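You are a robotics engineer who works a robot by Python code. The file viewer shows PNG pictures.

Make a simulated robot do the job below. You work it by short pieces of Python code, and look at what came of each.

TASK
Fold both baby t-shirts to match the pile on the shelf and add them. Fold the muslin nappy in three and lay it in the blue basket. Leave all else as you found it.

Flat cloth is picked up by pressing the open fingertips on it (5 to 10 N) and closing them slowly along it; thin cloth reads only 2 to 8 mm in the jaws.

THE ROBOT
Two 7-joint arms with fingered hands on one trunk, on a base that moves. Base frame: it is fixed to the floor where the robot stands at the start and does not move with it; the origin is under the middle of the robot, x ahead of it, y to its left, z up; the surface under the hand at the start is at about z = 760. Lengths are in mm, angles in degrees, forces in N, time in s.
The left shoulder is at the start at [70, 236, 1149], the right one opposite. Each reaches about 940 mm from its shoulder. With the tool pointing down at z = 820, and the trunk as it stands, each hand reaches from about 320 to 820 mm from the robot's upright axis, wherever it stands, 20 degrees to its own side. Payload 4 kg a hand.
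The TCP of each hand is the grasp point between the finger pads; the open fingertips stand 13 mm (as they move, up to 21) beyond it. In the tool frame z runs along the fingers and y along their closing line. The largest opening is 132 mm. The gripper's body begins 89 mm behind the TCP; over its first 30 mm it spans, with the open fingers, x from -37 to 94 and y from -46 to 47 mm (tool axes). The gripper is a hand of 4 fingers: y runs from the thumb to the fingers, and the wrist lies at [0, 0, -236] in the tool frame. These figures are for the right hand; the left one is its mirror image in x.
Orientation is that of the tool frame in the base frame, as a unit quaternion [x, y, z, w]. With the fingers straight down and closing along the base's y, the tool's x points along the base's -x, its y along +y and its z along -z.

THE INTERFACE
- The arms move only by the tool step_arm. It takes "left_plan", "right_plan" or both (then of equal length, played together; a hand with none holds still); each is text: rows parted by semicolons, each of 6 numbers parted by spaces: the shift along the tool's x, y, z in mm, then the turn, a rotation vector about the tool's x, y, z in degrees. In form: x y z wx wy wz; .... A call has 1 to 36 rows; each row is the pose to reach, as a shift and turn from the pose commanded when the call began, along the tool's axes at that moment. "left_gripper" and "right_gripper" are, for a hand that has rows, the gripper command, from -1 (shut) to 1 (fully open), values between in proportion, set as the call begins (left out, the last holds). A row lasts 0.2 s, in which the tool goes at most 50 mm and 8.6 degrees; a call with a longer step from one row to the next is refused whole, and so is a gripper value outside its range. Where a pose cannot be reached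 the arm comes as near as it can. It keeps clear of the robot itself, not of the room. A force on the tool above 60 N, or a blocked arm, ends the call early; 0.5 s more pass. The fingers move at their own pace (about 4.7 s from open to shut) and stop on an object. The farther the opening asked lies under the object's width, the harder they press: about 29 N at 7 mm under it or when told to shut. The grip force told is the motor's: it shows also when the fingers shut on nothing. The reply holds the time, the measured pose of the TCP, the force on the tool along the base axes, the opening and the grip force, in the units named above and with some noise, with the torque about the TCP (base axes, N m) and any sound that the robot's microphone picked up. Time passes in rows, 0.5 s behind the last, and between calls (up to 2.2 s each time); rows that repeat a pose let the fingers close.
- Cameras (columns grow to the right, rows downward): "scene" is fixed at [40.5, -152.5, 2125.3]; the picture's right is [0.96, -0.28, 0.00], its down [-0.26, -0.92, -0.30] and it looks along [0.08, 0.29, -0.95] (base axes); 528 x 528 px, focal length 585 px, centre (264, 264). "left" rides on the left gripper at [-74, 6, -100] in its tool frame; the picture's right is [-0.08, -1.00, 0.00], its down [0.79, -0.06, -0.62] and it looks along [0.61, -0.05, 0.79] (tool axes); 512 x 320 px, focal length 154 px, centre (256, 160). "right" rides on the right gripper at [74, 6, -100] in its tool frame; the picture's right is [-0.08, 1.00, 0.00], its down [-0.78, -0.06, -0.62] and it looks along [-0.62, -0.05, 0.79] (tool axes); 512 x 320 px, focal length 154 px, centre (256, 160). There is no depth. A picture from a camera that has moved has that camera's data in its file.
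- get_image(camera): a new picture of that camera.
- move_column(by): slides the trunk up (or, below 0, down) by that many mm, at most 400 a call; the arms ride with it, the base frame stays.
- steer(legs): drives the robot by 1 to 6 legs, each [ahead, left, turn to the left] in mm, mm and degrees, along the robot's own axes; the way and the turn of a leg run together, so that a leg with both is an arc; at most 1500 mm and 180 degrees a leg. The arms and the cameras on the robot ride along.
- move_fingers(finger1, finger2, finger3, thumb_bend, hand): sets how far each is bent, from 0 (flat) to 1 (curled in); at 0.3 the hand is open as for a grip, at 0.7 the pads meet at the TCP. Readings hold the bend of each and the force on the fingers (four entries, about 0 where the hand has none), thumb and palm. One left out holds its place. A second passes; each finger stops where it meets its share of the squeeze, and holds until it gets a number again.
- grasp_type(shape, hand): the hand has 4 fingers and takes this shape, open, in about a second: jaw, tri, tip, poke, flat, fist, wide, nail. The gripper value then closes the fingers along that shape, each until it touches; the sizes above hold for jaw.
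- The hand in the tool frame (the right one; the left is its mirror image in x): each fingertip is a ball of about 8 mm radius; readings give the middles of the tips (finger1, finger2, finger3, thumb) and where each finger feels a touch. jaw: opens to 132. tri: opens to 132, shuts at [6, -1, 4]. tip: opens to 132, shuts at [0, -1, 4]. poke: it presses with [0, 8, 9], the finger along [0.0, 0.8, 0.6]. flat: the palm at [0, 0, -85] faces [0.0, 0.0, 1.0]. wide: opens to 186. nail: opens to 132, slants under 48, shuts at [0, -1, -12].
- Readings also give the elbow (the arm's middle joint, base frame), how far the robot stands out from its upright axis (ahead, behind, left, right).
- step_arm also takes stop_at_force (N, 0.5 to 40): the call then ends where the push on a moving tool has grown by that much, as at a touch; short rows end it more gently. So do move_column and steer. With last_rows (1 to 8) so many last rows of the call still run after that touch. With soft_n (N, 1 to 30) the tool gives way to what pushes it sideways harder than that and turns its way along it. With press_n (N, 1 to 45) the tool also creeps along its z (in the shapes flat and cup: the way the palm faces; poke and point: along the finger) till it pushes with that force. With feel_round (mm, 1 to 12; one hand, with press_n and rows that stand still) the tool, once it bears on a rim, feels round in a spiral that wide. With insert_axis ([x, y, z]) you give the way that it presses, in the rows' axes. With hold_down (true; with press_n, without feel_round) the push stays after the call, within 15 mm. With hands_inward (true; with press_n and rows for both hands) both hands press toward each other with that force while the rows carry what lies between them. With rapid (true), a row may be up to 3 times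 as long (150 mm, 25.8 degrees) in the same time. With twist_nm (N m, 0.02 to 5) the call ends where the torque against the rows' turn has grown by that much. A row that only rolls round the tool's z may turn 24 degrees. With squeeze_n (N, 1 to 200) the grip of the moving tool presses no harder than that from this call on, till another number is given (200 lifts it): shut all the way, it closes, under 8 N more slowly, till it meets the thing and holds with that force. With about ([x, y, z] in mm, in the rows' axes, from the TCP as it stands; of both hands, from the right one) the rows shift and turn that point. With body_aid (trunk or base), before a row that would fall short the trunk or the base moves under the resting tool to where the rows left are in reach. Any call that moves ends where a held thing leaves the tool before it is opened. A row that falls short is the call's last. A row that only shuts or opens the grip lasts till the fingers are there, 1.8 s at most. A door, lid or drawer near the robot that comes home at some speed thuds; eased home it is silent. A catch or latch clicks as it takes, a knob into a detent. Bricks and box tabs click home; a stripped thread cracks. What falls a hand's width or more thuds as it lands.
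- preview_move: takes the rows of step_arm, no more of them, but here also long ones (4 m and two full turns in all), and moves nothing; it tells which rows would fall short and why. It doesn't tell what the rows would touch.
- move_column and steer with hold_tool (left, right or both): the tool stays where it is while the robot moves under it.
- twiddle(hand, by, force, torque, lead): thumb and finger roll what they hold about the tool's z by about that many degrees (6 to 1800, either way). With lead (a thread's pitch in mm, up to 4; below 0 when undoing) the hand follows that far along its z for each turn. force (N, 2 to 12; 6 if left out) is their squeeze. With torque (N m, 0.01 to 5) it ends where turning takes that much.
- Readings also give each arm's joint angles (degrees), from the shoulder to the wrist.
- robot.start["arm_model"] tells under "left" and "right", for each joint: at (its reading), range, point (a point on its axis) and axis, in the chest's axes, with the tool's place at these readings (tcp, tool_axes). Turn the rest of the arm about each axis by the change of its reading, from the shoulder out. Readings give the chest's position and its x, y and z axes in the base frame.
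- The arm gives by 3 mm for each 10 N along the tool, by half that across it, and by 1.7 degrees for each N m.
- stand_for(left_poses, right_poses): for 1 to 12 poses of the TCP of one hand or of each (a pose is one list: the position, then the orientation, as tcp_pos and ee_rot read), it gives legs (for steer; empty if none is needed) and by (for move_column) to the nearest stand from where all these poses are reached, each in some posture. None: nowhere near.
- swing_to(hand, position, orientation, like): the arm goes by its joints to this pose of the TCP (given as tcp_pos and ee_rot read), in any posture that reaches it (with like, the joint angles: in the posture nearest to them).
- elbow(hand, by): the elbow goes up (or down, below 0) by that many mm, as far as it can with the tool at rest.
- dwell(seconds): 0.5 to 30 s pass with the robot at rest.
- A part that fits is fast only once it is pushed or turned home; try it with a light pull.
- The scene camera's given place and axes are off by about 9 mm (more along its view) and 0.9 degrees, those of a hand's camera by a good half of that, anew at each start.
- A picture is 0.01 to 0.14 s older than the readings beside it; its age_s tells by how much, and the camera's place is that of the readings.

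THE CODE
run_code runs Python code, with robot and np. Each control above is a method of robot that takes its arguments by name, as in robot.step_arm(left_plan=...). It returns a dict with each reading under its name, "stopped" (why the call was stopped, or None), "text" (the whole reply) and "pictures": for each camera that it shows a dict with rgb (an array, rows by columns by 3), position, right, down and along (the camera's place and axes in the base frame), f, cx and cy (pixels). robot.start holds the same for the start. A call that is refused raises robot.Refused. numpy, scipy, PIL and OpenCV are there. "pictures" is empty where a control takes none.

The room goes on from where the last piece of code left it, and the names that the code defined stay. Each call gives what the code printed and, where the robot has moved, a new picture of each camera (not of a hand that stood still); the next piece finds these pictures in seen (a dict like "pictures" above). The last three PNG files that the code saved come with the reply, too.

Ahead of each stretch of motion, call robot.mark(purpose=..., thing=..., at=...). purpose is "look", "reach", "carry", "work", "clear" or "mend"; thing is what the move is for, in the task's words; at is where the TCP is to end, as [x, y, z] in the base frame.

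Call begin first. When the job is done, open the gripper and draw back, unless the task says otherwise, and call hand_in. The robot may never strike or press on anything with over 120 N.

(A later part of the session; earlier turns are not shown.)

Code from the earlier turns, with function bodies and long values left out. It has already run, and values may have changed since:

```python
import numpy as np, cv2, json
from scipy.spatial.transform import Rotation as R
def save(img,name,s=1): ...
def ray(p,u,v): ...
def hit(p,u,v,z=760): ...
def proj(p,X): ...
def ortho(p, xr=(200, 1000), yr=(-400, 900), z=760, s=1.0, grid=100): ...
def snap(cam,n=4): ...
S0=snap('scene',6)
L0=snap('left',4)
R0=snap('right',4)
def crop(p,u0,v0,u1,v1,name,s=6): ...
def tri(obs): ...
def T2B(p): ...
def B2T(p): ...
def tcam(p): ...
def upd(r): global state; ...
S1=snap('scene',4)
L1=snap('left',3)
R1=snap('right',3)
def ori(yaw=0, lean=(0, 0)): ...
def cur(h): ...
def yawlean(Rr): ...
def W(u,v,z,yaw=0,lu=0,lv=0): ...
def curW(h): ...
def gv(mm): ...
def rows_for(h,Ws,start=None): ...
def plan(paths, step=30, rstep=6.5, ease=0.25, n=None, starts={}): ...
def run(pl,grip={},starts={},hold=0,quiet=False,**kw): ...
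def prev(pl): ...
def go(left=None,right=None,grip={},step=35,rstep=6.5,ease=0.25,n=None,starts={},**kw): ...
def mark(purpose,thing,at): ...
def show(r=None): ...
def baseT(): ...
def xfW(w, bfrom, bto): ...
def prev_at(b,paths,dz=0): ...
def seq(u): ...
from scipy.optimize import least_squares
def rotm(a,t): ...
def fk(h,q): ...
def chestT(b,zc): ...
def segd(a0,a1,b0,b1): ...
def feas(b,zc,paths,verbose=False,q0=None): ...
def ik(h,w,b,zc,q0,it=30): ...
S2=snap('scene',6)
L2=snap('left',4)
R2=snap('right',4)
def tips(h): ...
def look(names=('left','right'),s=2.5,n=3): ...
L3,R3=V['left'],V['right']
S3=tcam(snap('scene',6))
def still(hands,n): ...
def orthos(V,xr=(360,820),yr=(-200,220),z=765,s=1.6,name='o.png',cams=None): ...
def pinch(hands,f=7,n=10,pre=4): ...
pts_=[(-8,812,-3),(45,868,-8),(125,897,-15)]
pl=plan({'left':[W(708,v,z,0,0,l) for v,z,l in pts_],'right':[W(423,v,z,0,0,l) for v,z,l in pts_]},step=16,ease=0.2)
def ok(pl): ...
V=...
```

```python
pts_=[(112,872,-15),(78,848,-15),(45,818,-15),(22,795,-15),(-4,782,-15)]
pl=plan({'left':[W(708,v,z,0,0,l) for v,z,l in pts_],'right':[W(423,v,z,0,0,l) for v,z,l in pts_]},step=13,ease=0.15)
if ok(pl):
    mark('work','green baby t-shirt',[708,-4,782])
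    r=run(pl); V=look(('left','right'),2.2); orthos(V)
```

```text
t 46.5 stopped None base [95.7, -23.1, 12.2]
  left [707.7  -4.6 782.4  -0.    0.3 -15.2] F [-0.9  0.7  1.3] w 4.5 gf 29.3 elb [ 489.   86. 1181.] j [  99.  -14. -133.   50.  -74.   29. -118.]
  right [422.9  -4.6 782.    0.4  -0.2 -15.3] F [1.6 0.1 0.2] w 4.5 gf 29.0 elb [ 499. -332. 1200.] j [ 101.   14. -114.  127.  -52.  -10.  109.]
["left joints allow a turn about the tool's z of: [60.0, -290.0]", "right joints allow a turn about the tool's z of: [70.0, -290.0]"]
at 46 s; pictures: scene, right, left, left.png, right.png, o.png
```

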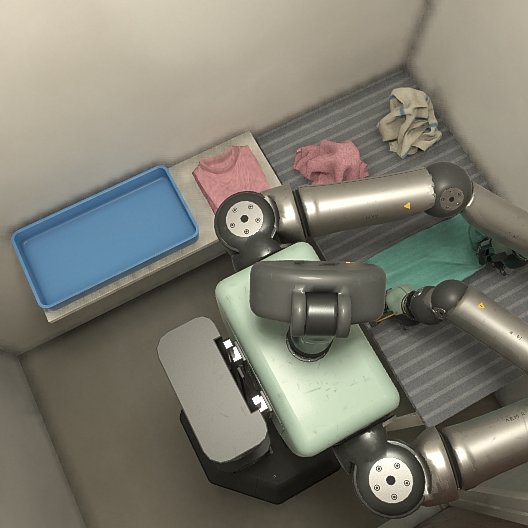

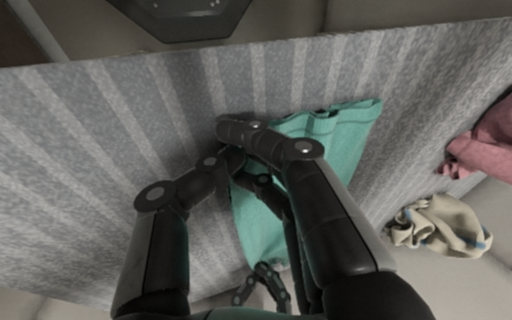

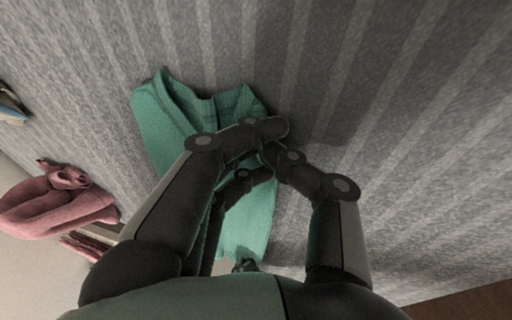

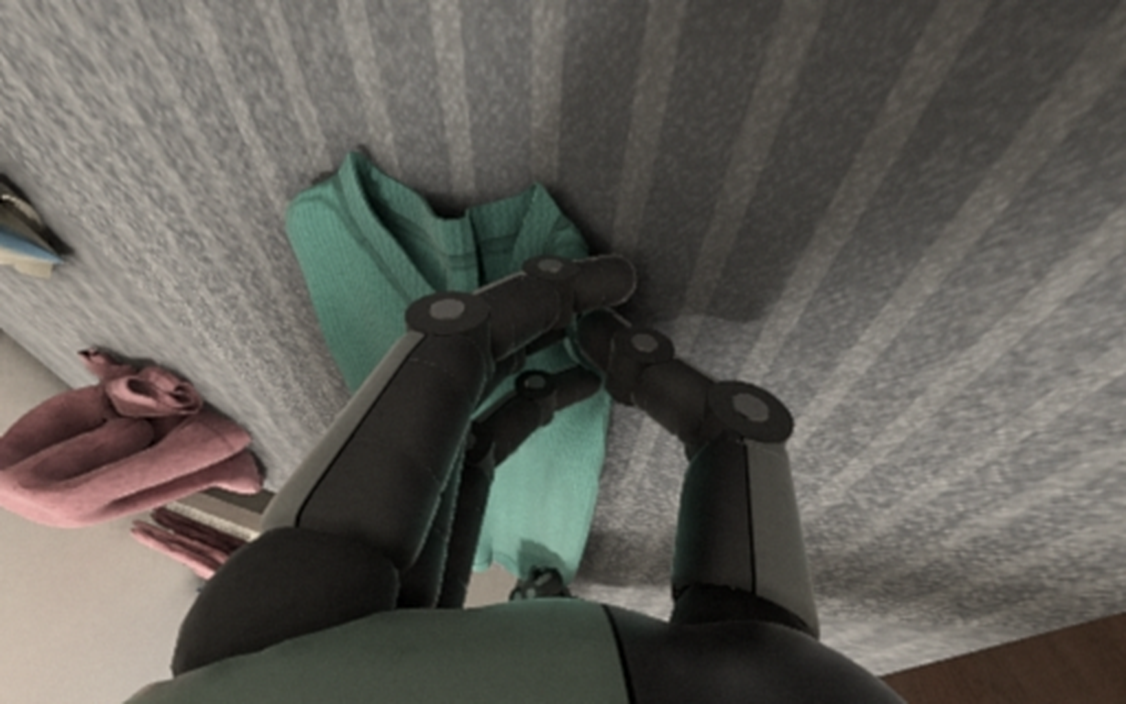

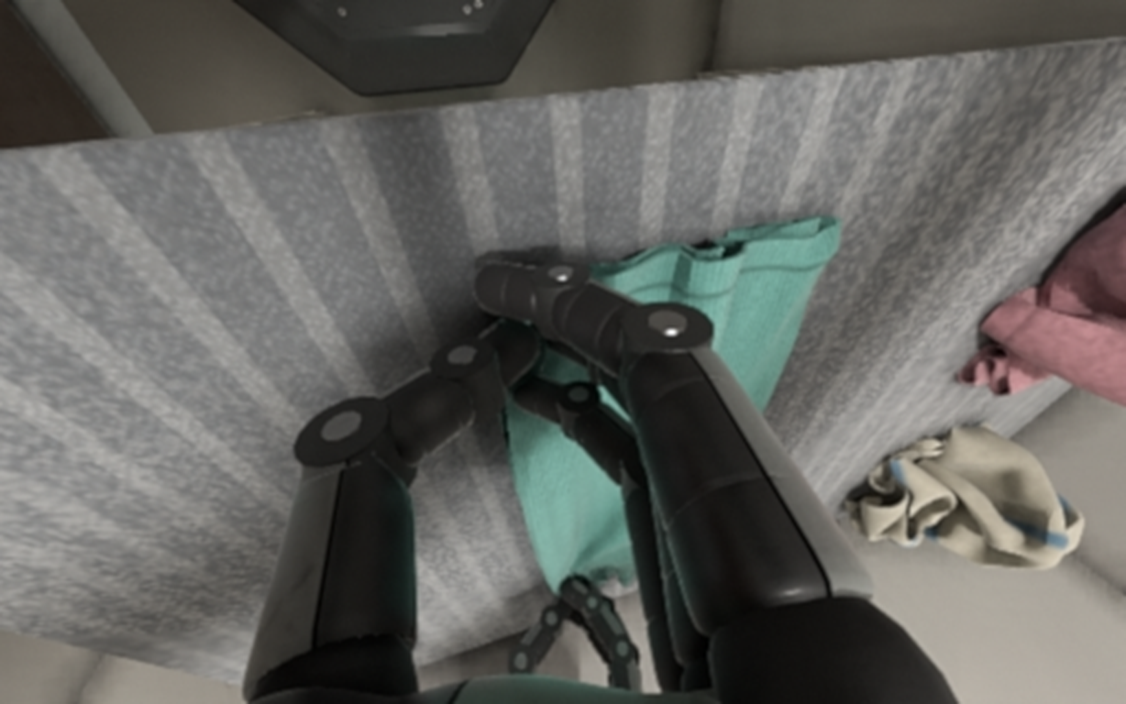

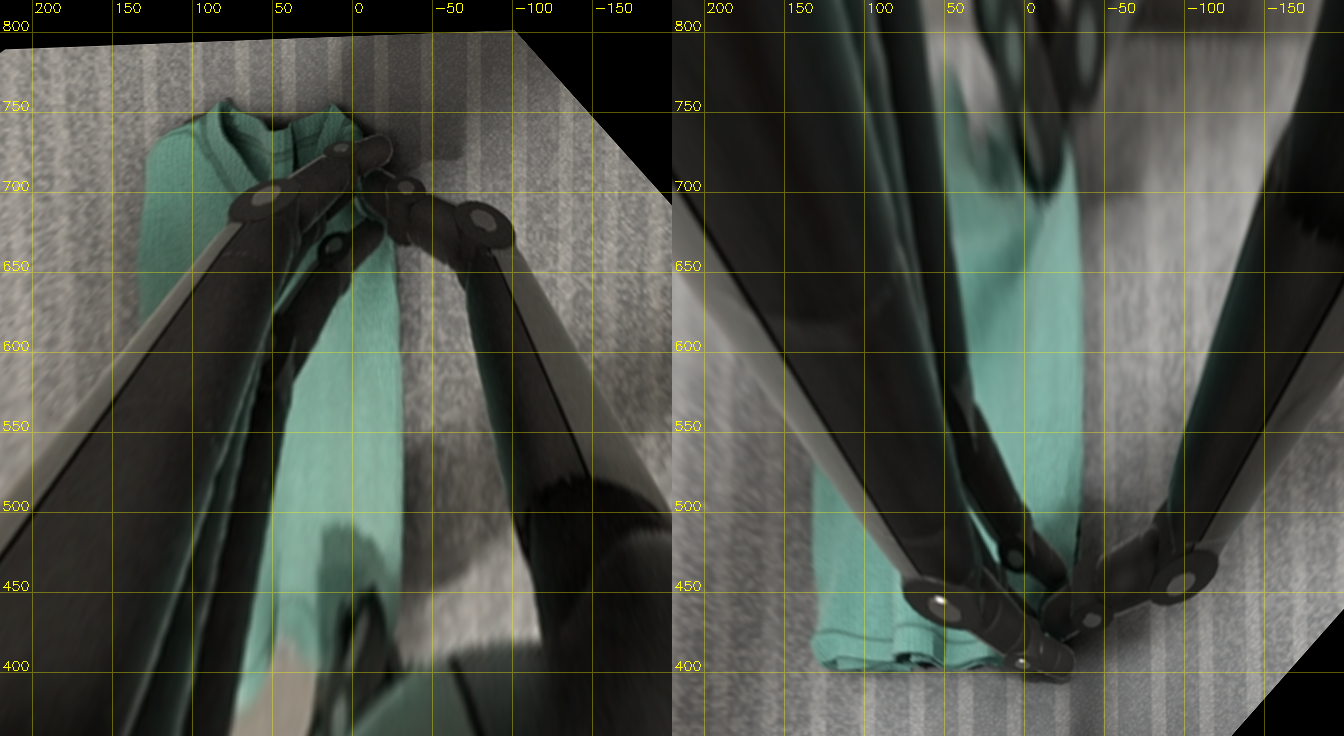

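```python
V={c:tcam(snap(c,6)) for c in ('left','right','scene')}
crop(V['right'],205,85,395,205,'c1.png',7)
crop(V['left'],120,55,300,185,'c2.png',7)
save(ortho(V['scene'],(360,820),(-120,220),768,2.6,50),'c3.png')
```

```text
at 46 s; pictures: c1.png, c2.png, c3.png
```

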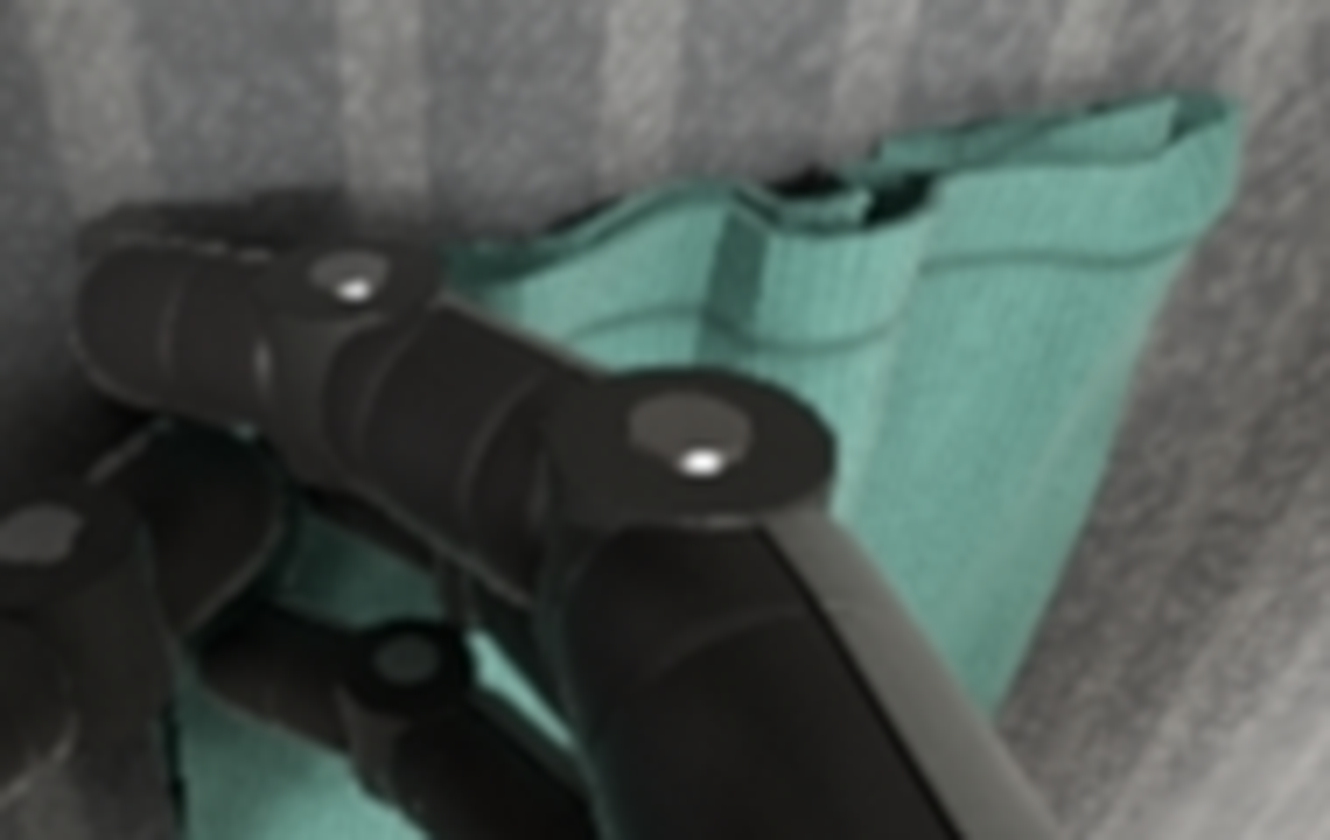

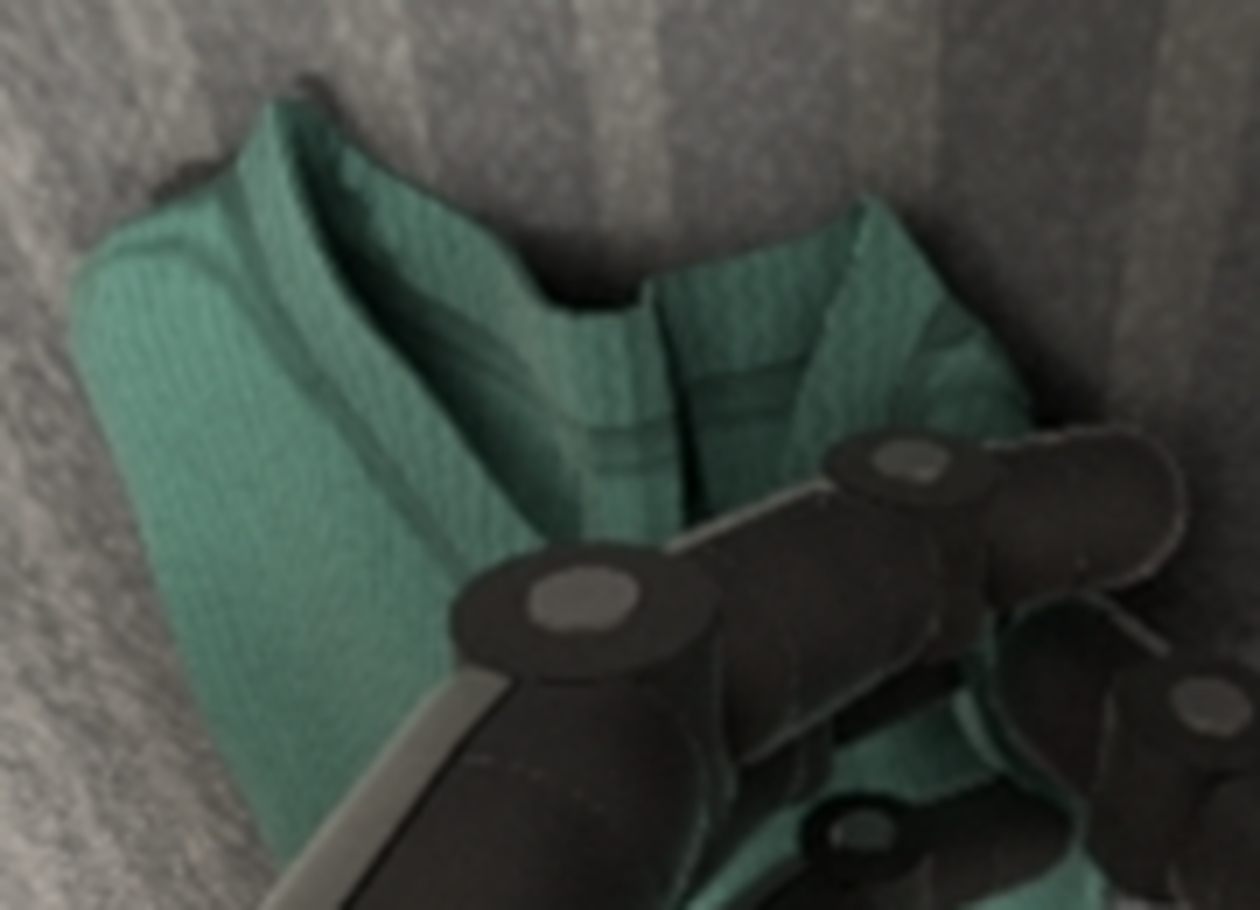

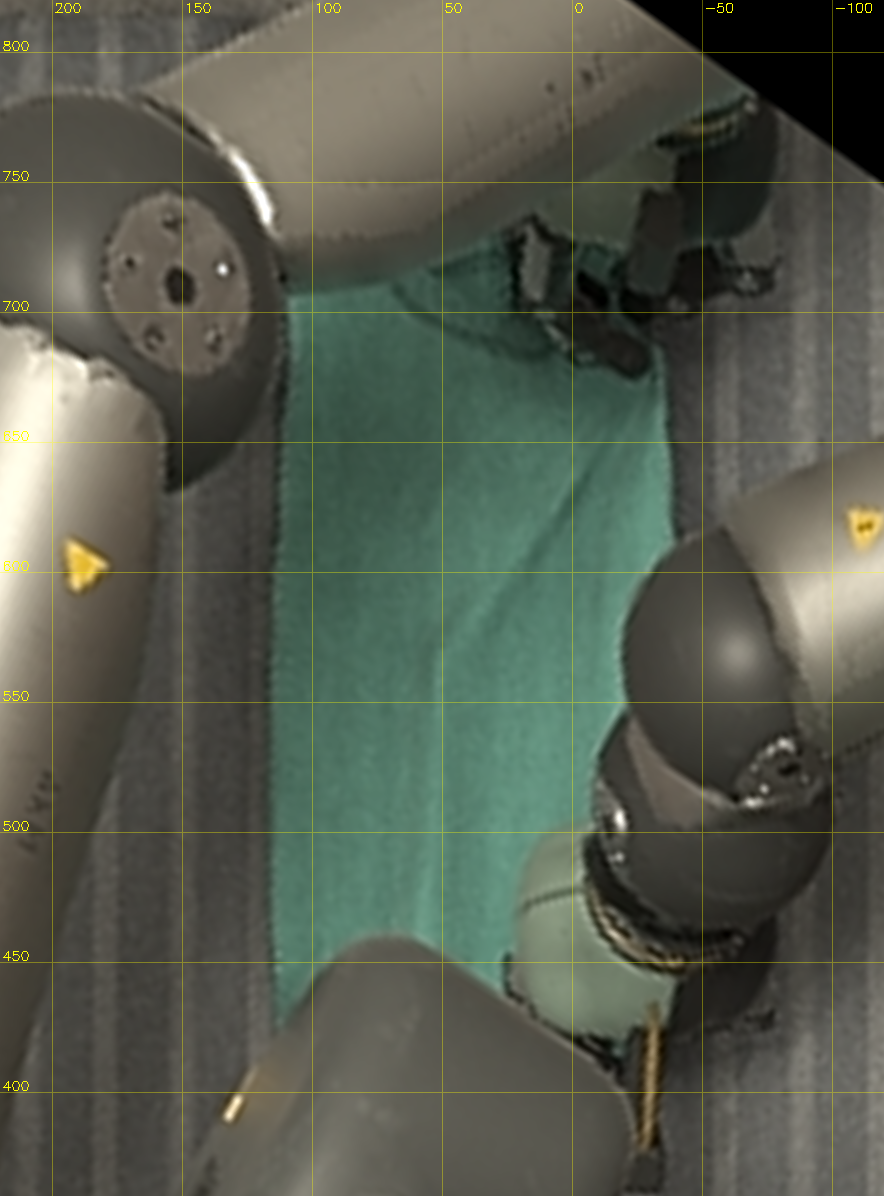

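```python
mark('work','green baby t-shirt',[708,-24,783])
r=go([W(708,-22,784,0,0,-15)],[W(423,-26,783,0,0,-15)],step=8)
V={c:tcam(snap(c,5)) for c in ('left','right','scene')}
crop(V['right'],205,85,415,205,'c1.png',6)
crop(V['left'],100,55,300,185,'c2.png',6)
save(ortho(V['scene'],(360,820),(-120,220),768,2.6,50),'c3.png')
```

```text
t 48.2 stopped None base [95.7, -23.2, 12.2]
  left [708.4 -22.4 783.5  -0.   -0.3 -15.4] F [-1.2  0.6  1. ] w 4.3 gf 29.5 elb [ 483.   68. 1175.] j [  99.  -17. -134.   47.  -74.   30. -118.]
  right [423.3 -25.6 782.8  -0.   -0.1 -14.9] F [1.7 0.  0.1] w 4.5 gf 29.1 elb [ 496. -352. 1201.] j [ 101.   17. -114.  129.  -53.  -10.  108.]
["left joints allow a turn about the tool's z of: [60.0, -300.0]", "right joints allow a turn about the tool's z of: [70.0, -290.0]"]
at 49 s; pictures: scene, right, left, c1.png, c2.png, c3.png
```

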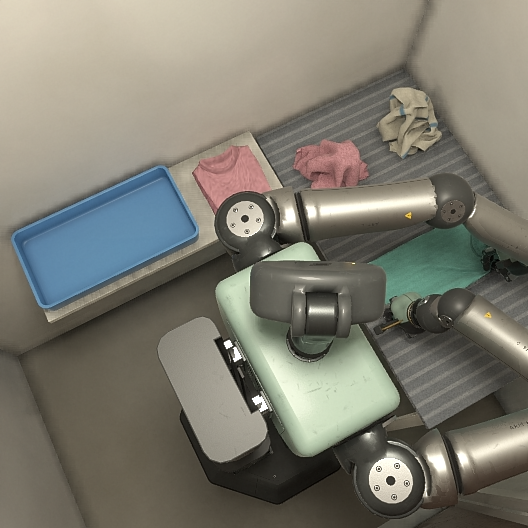

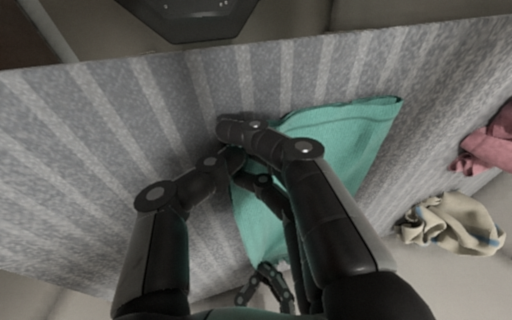

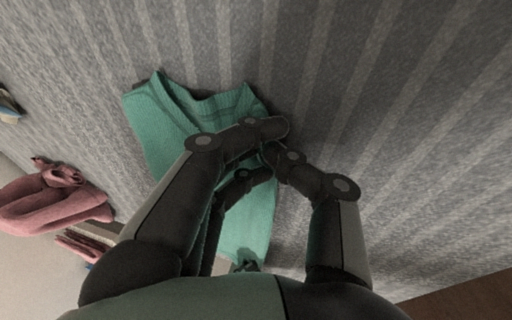

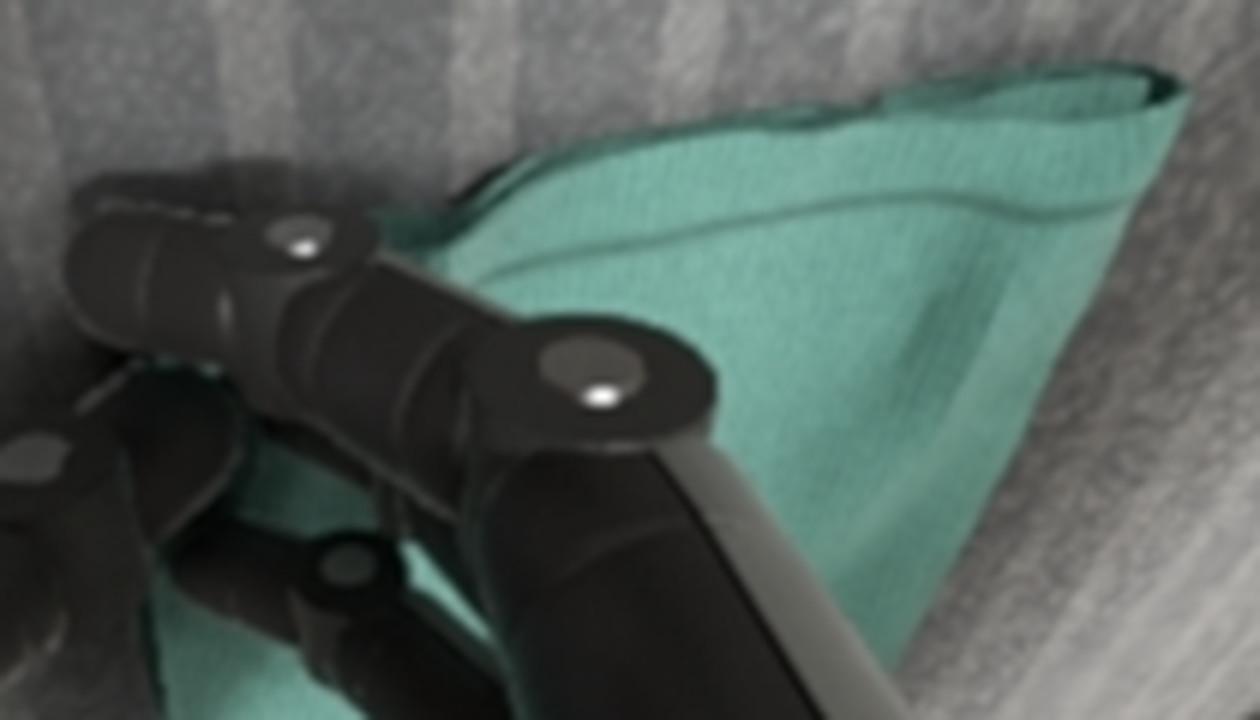

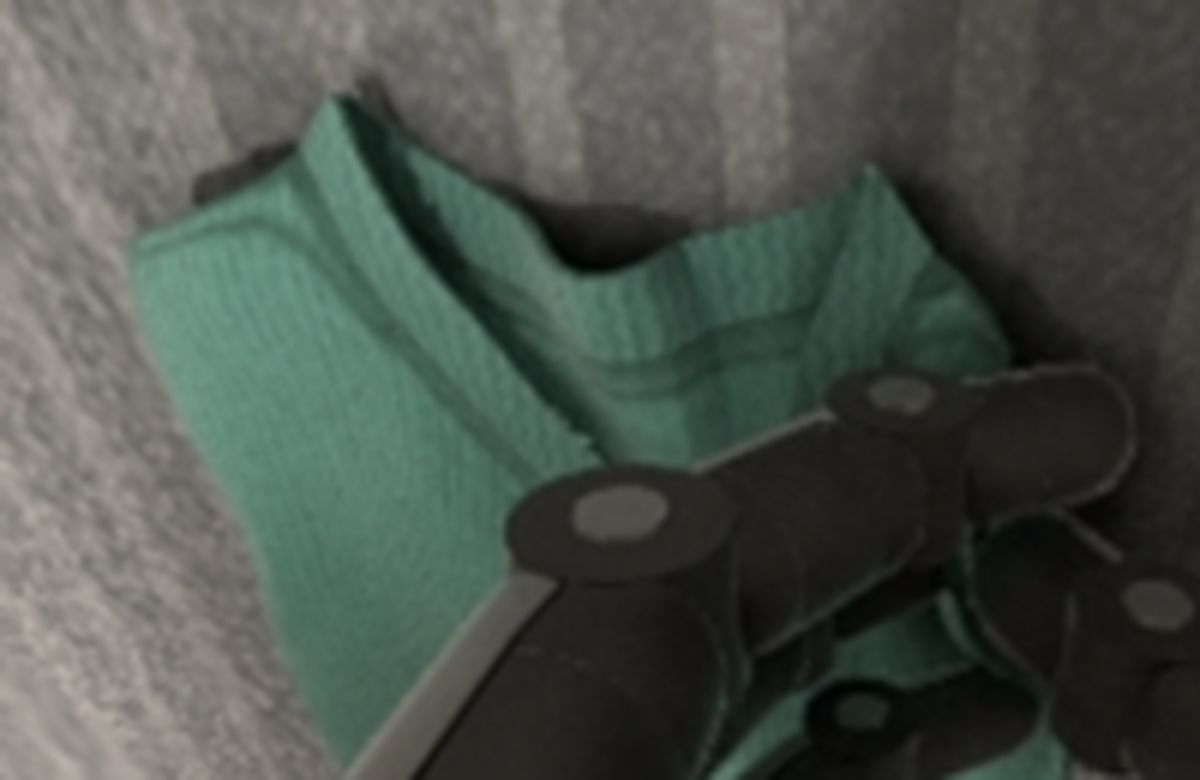

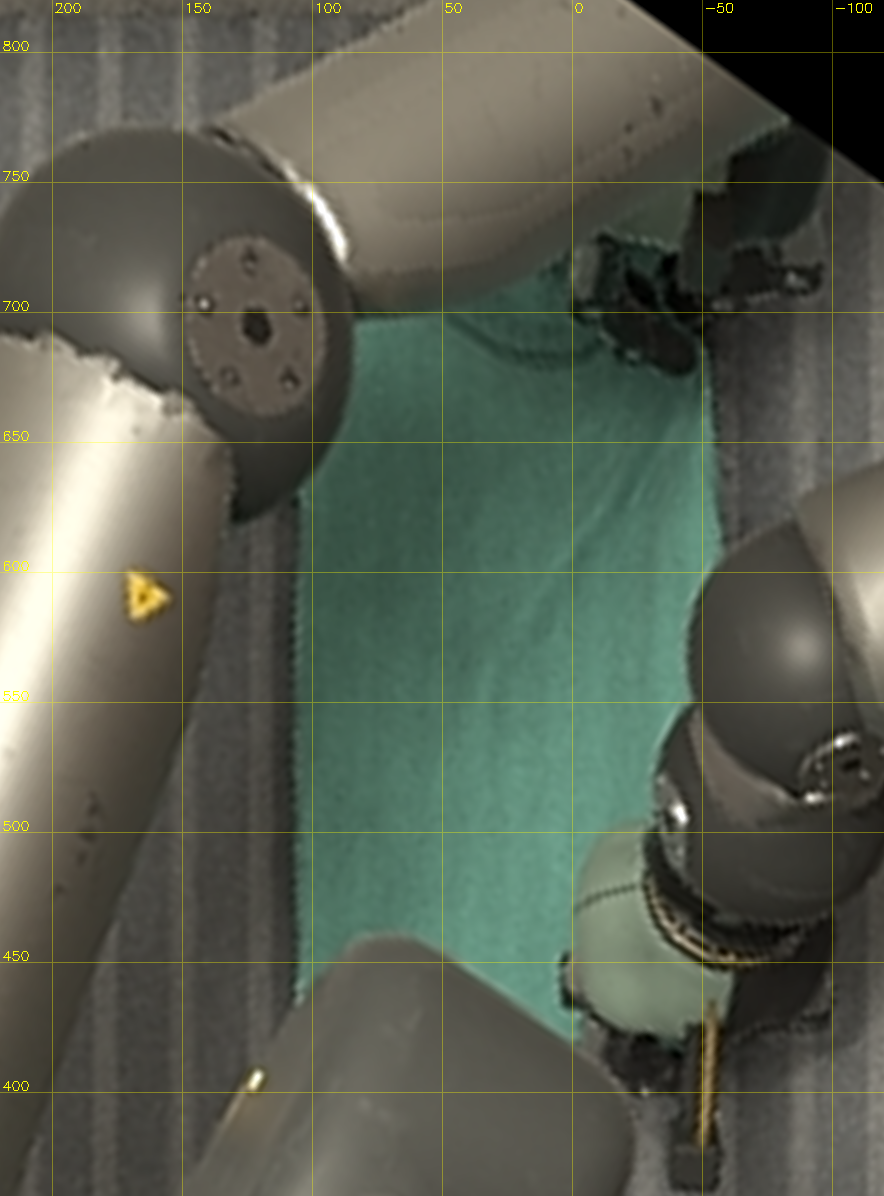

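```python
a,b=curW('left'),curW('right')
pl=plan({'left':[W(708,-20,800,0,0,-14),W(700,0,845,10,0,-8),W(630,85,860,55,0,3),W(570,92,835,90,0,8)],
         'right':[W(423,-24,800,0,0,-14),W(428,-28,845,10,0,-12),W(490,-42,860,55,0,-9),W(570,-44,835,90,0,-8)]},step=22,rstep=7,ease=0.2)
pl={'left':np.vstack([[a]*3,pl['left']]),'right':np.vstack([[b]*3,pl['right']])}
print(len(pl['left']))
if ok(pl):
    mark('reach','green baby t-shirt',[570,92,835])
    r=run(pl,grip={'left':58,'right':58}); V=look(('left','right'),2.2); V['scene']=tcam(snap('scene',3)); orthos(V,(360,820),(-110,170),768,1.6)
```

```text
22
t 55.0 stopped None base [95.7, -23.2, 12.2]
  left [569.1  93.4 834.4  89.9  -0.1   8.5] F [-0.7 -0.5 -0.1] w 57.8 gf 0.1 elb [ 441.  387. 1210.] j [ 104.   39. -109.  114.  -68.    8.  -15.]
  right [570.3 -43.6 835.   89.6  -0.   -7.5] F [ 0.2  0.3 -0.1] w 58.4 gf 0.0 elb [ 479. -327. 1279.] j [ 115.   12. -122.  106.  -50.   16.    4.]
["left joints allow a turn about the tool's z of: [160.0, -190.0]", "right joints allow a turn about the tool's z of: [180.0, -190.0]"]
at 55 s; pictures: scene, right, left, left.png, right.png, o.png
```

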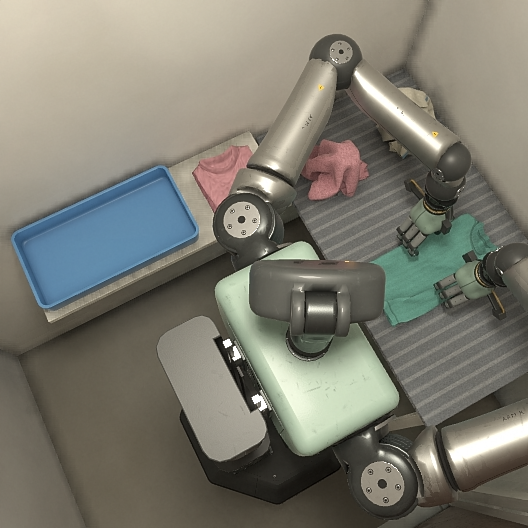

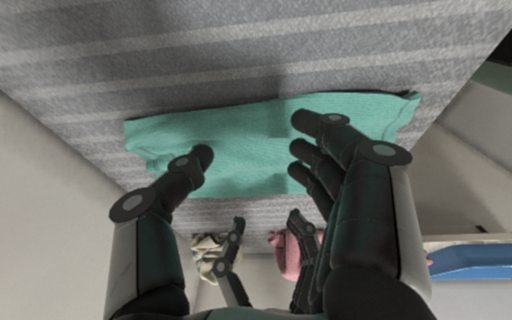

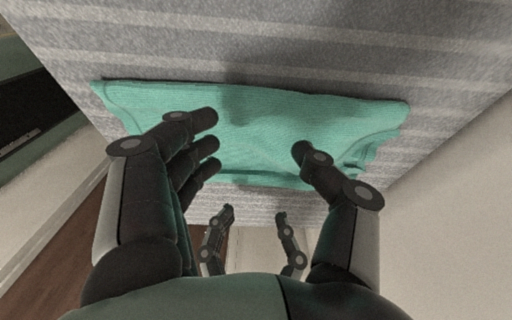

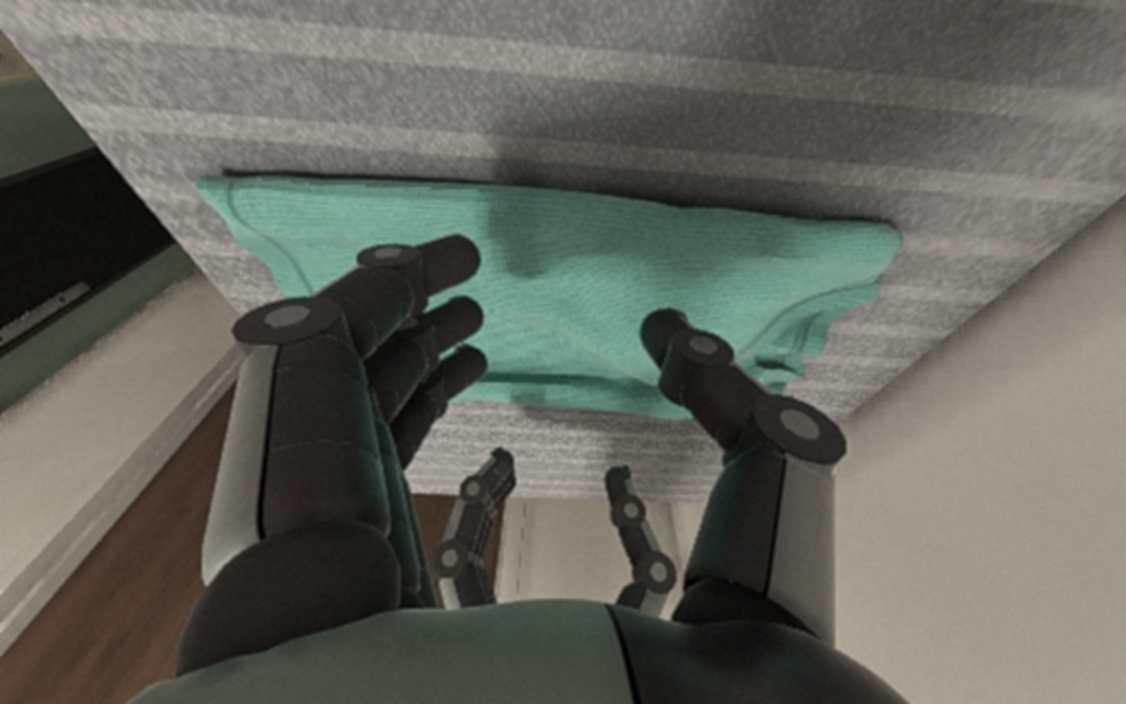

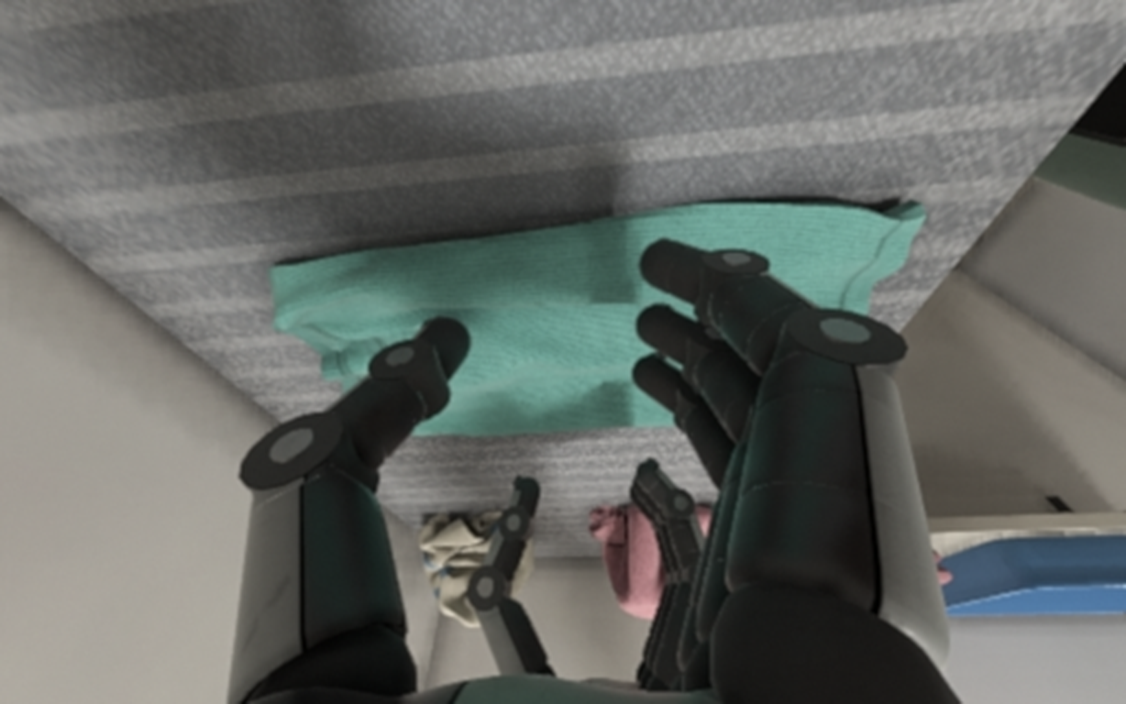

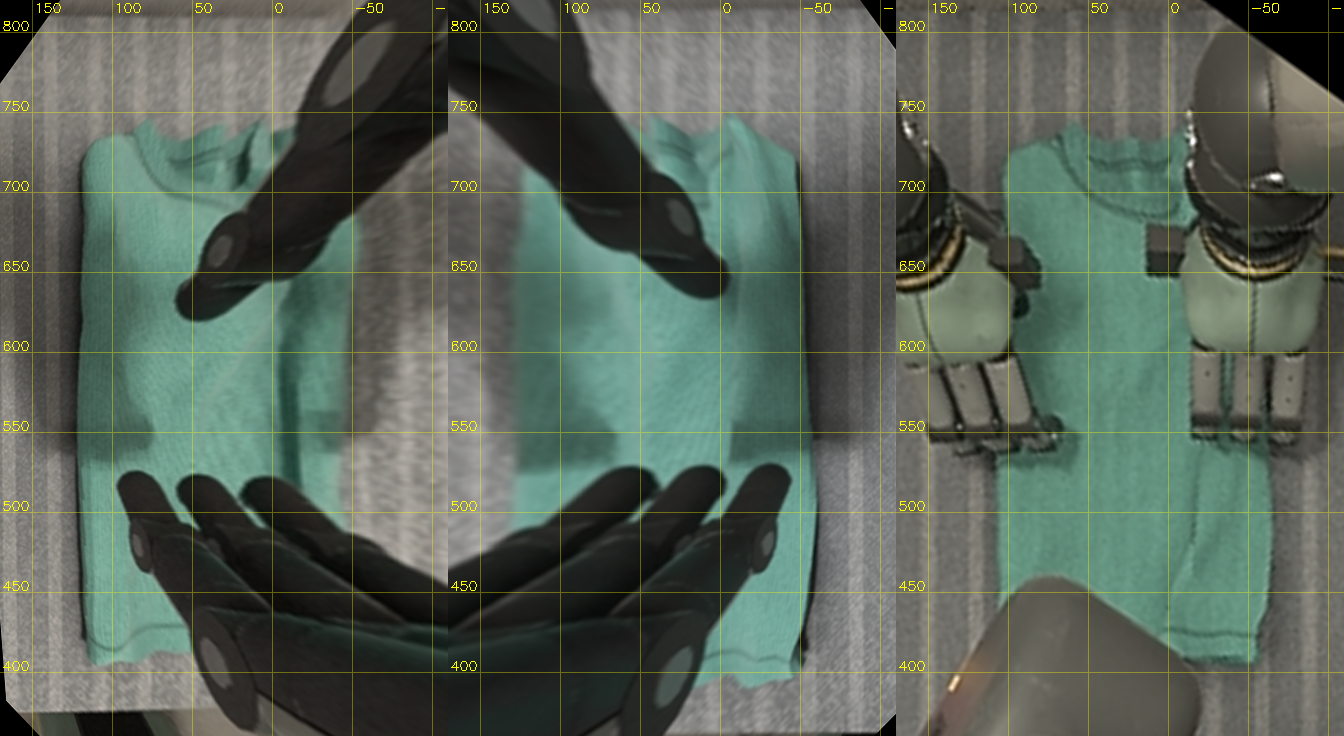

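```python
from scipy import ndimage as ndi
from scipy.spatial import cKDTree
def gscore(rgb):
    f=rgb.astype(float); return (f[...,1]-f[...,0])/(f.sum(-1)/3+10)
def boundary(p):
    g=ndi.gaussian_filter(gscore(p['rgb']),0.5); gi=np.median(g[g>0.2]); m=g>gi/2
    lab,n=ndi.label(m); big=np.argmax(ndi.sum(m,lab,range(1,n+1)))+1; m=ndi.binary_fill_holes(lab==big)
    br=p['rgb'].astype(float).mean(-1)
    cs,_=cv2.findContours(m.astype(np.uint8),cv2.RETR_EXTERNAL,cv2.CHAIN_APPROX_NONE); c=max(cs,key=len)[:,0].astype(float)
    sm=ndi.gaussian_filter(m.astype(float),1.5); gy,gx=np.gradient(sm); out=[]
    for x,y in c[::2]:
        if x<5 or y<5 or x>m.shape[1]-6 or y>m.shape[0]-6: continue
        nrm=-np.array([gx[int(y),int(x)],gy[int(y),int(x)]]); nrm/=np.linalg.norm(nrm)+1e-9
        t=np.linspace(-3,4,29); xs=x+t*nrm[0]; ys=y+t*nrm[1]
        f=np.stack([ndi.map_coordinates(p['rgb'][...,k].astype(float),[ys,xs],order=1) for k in range(3)],-1)
        bi,bo=f[0].mean(),f[-1].mean()
        if not (0.55<bo/bi<1.35): continue
        d=f[:,1]-f[:,0]; mid=(d[0]+d[-1])/2; k=np.argmax(d<mid)
        if k==0: continue
        tt=t[k-1]+(t[k]-t[k-1])*(d[k-1]-mid)/(d[k-1]-d[k]); out.append([x+tt*nrm[0]+.5,y+tt*nrm[1]+.5])
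    return np.array(out)
views=[('scene',tcam(S0)),('scene',tcam(S2)),('left',tcam(L0)),('left',tcam(L1)),('left',tcam(L2)),('left',L3),('right',tcam(R0)),('right',tcam(R1)),('right',tcam(R2)),('right',R3)]
Bd=[boundary(p) for c,p in views]
def corr(p,e):
    A=np.array([p['right'],p['down'],p['along']]).T; A2=A@R.from_rotvec(np.radians(e[3:6])).as_matrix()
    q=dict(p); q['position']=np.array(p['position'])+A@e[:3]; q['right'],q['down'],q['along']=A2.T; return q
def hits(p,uv,z):
    d=p['along']+np.outer((uv[:,0]-p['cx'])/p['f'],p['right'])+np.outer((uv[:,1]-p['cy'])/p['f'],p['down'])
    return p['position']+d*((z-p['position'][2])/d[:,2])[:,None]
def poly(t):
    cu,cv,an,hw,la,s1u,s1v,s2u,s2v,nu,nv,tu,tv,bu=t
    h=np.array([[0,0],[0,hw],[la,hw],[s1u,s1v],[s2u,s2v],[nu,nv],[tu,tv],[bu+(tu-bu)*0.25,tv*0.65],[bu,0]])
    P_=np.vstack([h,h[-2:0:-1]*[1,-1],h[:1]]); c,s=np.cos(np.radians(an)),np.sin(np.radians(an))
    return P_@np.array([[c,s],[-s,c]])+[cu,cv]
def pdist(X,P_):
    a=P_[:-1]; d=P_[1:]-a; t=np.clip(((X[:,None]-a)*d).sum(-1)/(d*d).sum(-1),0,1); e=X[:,None]-a-t[...,None]*d
    D=np.linalg.norm(e,axis=-1); k=D.argmin(1); i=np.arange(len(X)); return D[i,k]*np.sign(d[k,0]*e[i,k,1]-d[k,1]*e[i,k,0])
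t0_=np.array([400,-54,0,134,208,190,172,265,218,345,56,358,46,343.])
tipobs={'left':np.array([[535,295],[541,363],[545,414],[741,378]])/2.5,'right':np.array([[735,300],[731,372],[727,426],[525,388]])/2.5}
tippred={'left':np.array([[532.6,303.5],[543.7,371.6],[549.2,422.5],[742.4,388.5]])/2.5,'right':np.array([[743.5,305.9],[735.4,370.6],[732.5,424.5],[537.4,389.4]])/2.5}
tipdep=np.array([113,129,142,130.])
ci={'scene':0,'left':1,'right':2}
def resid(x):
    E=x[:18].reshape(3,6); t=x[18:32]; z=x[32]; D=x[33:].reshape(-1,3); P_=poly(t); out=[]
    for i,((c,p),b) in enumerate(zip(views,Bd)):
        q=corr(p,E[ci[c]])
        if c!='scene': q['position']=q['position']+D[i]
        X=hits(q,b,z); rng=np.linalg.norm(X-q['position'],axis=1); sig=0.5*rng/q['f']*rng/(q['position'][2]-z)+0.5
        r_=pdist(X[:,:2],P_)/sig; out.append(np.sign(r_)*np.sqrt(np.log1p(r_**2))*0.4)
    for h,p in (('left',L3),('right',R3)):
        uv=tippred[h]; X=p['position']+tipdep[:,None]*(p['along']+np.outer((uv[:,0]-256)/p['f'],p['right'])+np.outer((uv[:,1]-160)/p['f'],p['down']))
        out.append(((proj(corr(p,E[ci[h]]),X)[0]-tipobs[h])/1.5).ravel())
    out+= [E[0]/[6,6,9,.6,.6,.6],E[1]/[3,3,4,.4,.4,.4],E[2]/[3,3,4,.4,.4,.4],[(z-763)/1.5],D.ravel()/1.5]
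    return np.concatenate(out)
x0=np.r_[np.zeros(18),t0_,763,np.zeros(3*len(views))]
sol=least_squares(resid,x0,max_nfev=60); x=sol.x
np.set_printoptions(precision=2)
CE={c:x[:18].reshape(3,6)[i] for c,i in ci.items()}; print(CE,x[18:33],x[33:].reshape(-1,3),sol.cost,[len(b) for b in Bd])
np.set_printoptions(precision=1)
SHIRT=x[18:32]
def cam(c,n=4): return corr(tcam(snap(c,n)),CE[c])
def look(names=('left','right'),s=2.2,n=4,sv=True):
    out={c:cam(c,n) for c in ('left','right','scene')}
    if sv:
        for c in names: save(out[c]['rgb'],c+'.png',s)
    return out
V=look(sv=False); orthos(V,(360,820),(-110,170),768,1.6)
```

```text
{'scene': array([-2.82, -0.05, -4.38,  0.37, -0.06, -0.15]), 'left': array([ 0.96,  1.85,  2.5 , -0.65, -0.45, -0.02]), 'right': array([ 3.64, -1.92,  7.48, -1.08, -0.16,  0.01])} [399.64 -48.99   0.1  134.46 207.11 189.91 172.67 270.13 221.96 349.65  55.73 358.65  46.36 344.86 761.69] [[ 0.   -0.    0.  ]
 [ 0.   -0.   -0.  ]
 [-1.26  0.2   0.27]
 [-0.56  0.23  0.94]
 [-1.19  0.17  0.33]
 [-1.53 -0.08 -0.55]
 [ 0.87 -0.54  0.47]
 [ 1.02 -0.52  0.66]
 [ 1.68 -0.2   0.56]
 [ 1.14  0.68 -1.49]] 348.03299663932495 [188, 196, 217, 185, 256, 331, 270, 276, 246, 415]
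at 55 s; pictures: o.png
```

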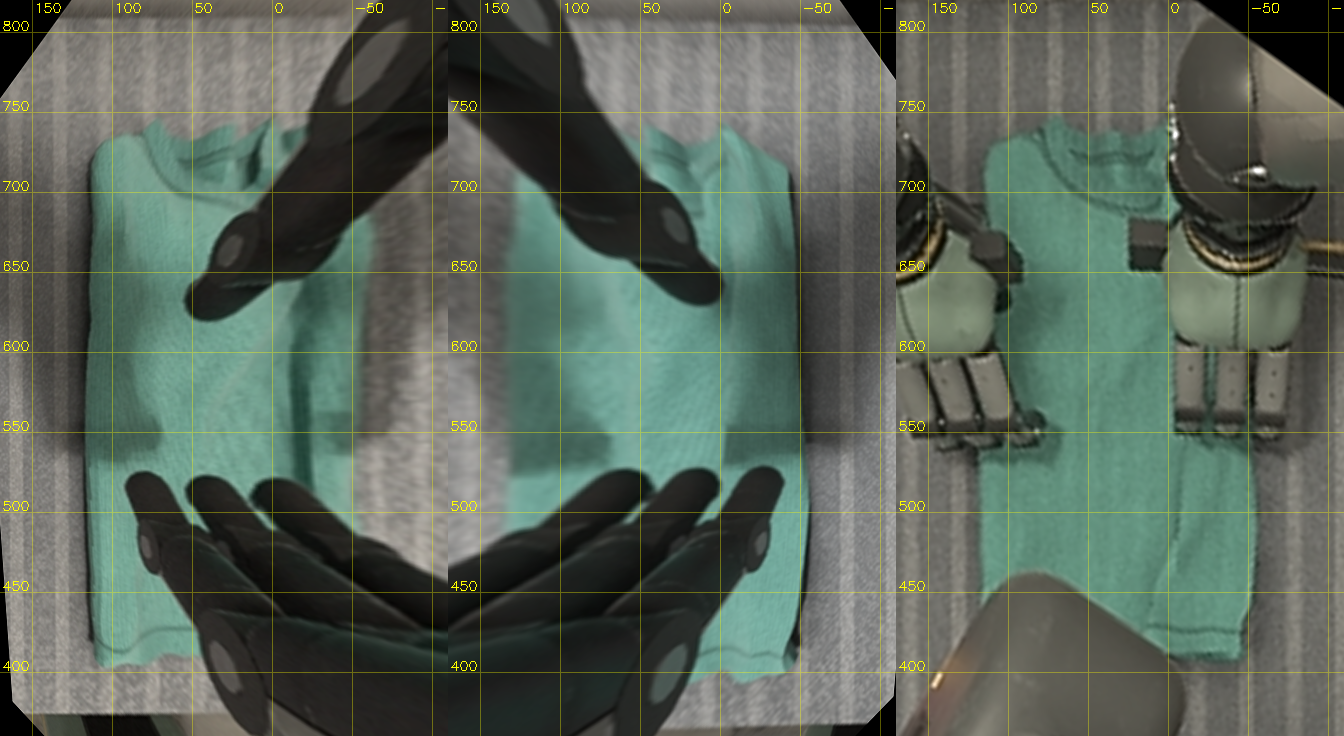

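```python
S3c=corr(S3,CE['scene']); L3c=corr(L3,CE['left'])
def o2pix(p,px,py,xr,yr,z,s): return proj(p,np.array([xr[1]-py/s,yr[1]-px/s,z]))[0]
uvs=lambda px,py:o2pix(S3,px,py,(100,380),(300,580),810,4)
print('top shoulder corner far',tri([(S3c,*uvs(288,252)),(L3c,13.5,299)]))
print('collar tip',tri([(S3c,*uvs(214,395)),(L3c,42,307)]))
print('shelf corner',tri([(corr(tcam(S0),CE['scene']),150+1000/7,110+655/7),(corr(tcam(L0),CE['left']),150+290/7,160+338/7)]))
for z in (775,790,805,820): print(z,[hit(S3c,*uvs(a,b),z) for a,b in [(288,252),(214,395),(210,740),(300,880),(150,160)]])
crop(V['right'],400,215,512,300,'c1.png',9)
S1c=corr(tcam(S1),CE['scene'])
save(ortho(S3c,(-330,380),(280,600),z=800,s=1.8,grid=50),'o.png')
```

```text
top shoulder corner far (array([310.1, 506.4, 833.9]), [2.9, 2.9])
collar tip (array([261. , 501.5, 846.2]), [20.3, 20.3])
shelf corner (array([344.5, 330.2, 797.7]), [0.8, 0.8])
775 [array([326.1, 539.3, 775. ]), array([289.1, 558.3, 775. ]), array([199.9, 559. , 775. ]), array([163.8, 535.5, 775. ]), array([349.9, 575.1, 775. ])]
790 [array([322.6, 531.6, 790. ]), array([286. , 550.4, 790. ]), array([197.8, 551. , 790. ]), array([162. , 527.8, 790. ]), array([346., 567., 790.])]
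805 [array([319. , 523.8, 805. ]), array([282.8, 542.4, 805. ]), array([195.6, 543.1, 805. ]), array([160.3, 520.1, 805. ]), array([342.2, 558.9, 805. ])]
820 [array([315.4, 516.1, 820. ]), array([279.7, 534.5, 820. ]), array([193.4, 535.2, 820. ]), array([158.5, 512.5, 820. ]), array([338.4, 550.8, 820. ])]
at 55 s; pictures: c1.png, o.png
```

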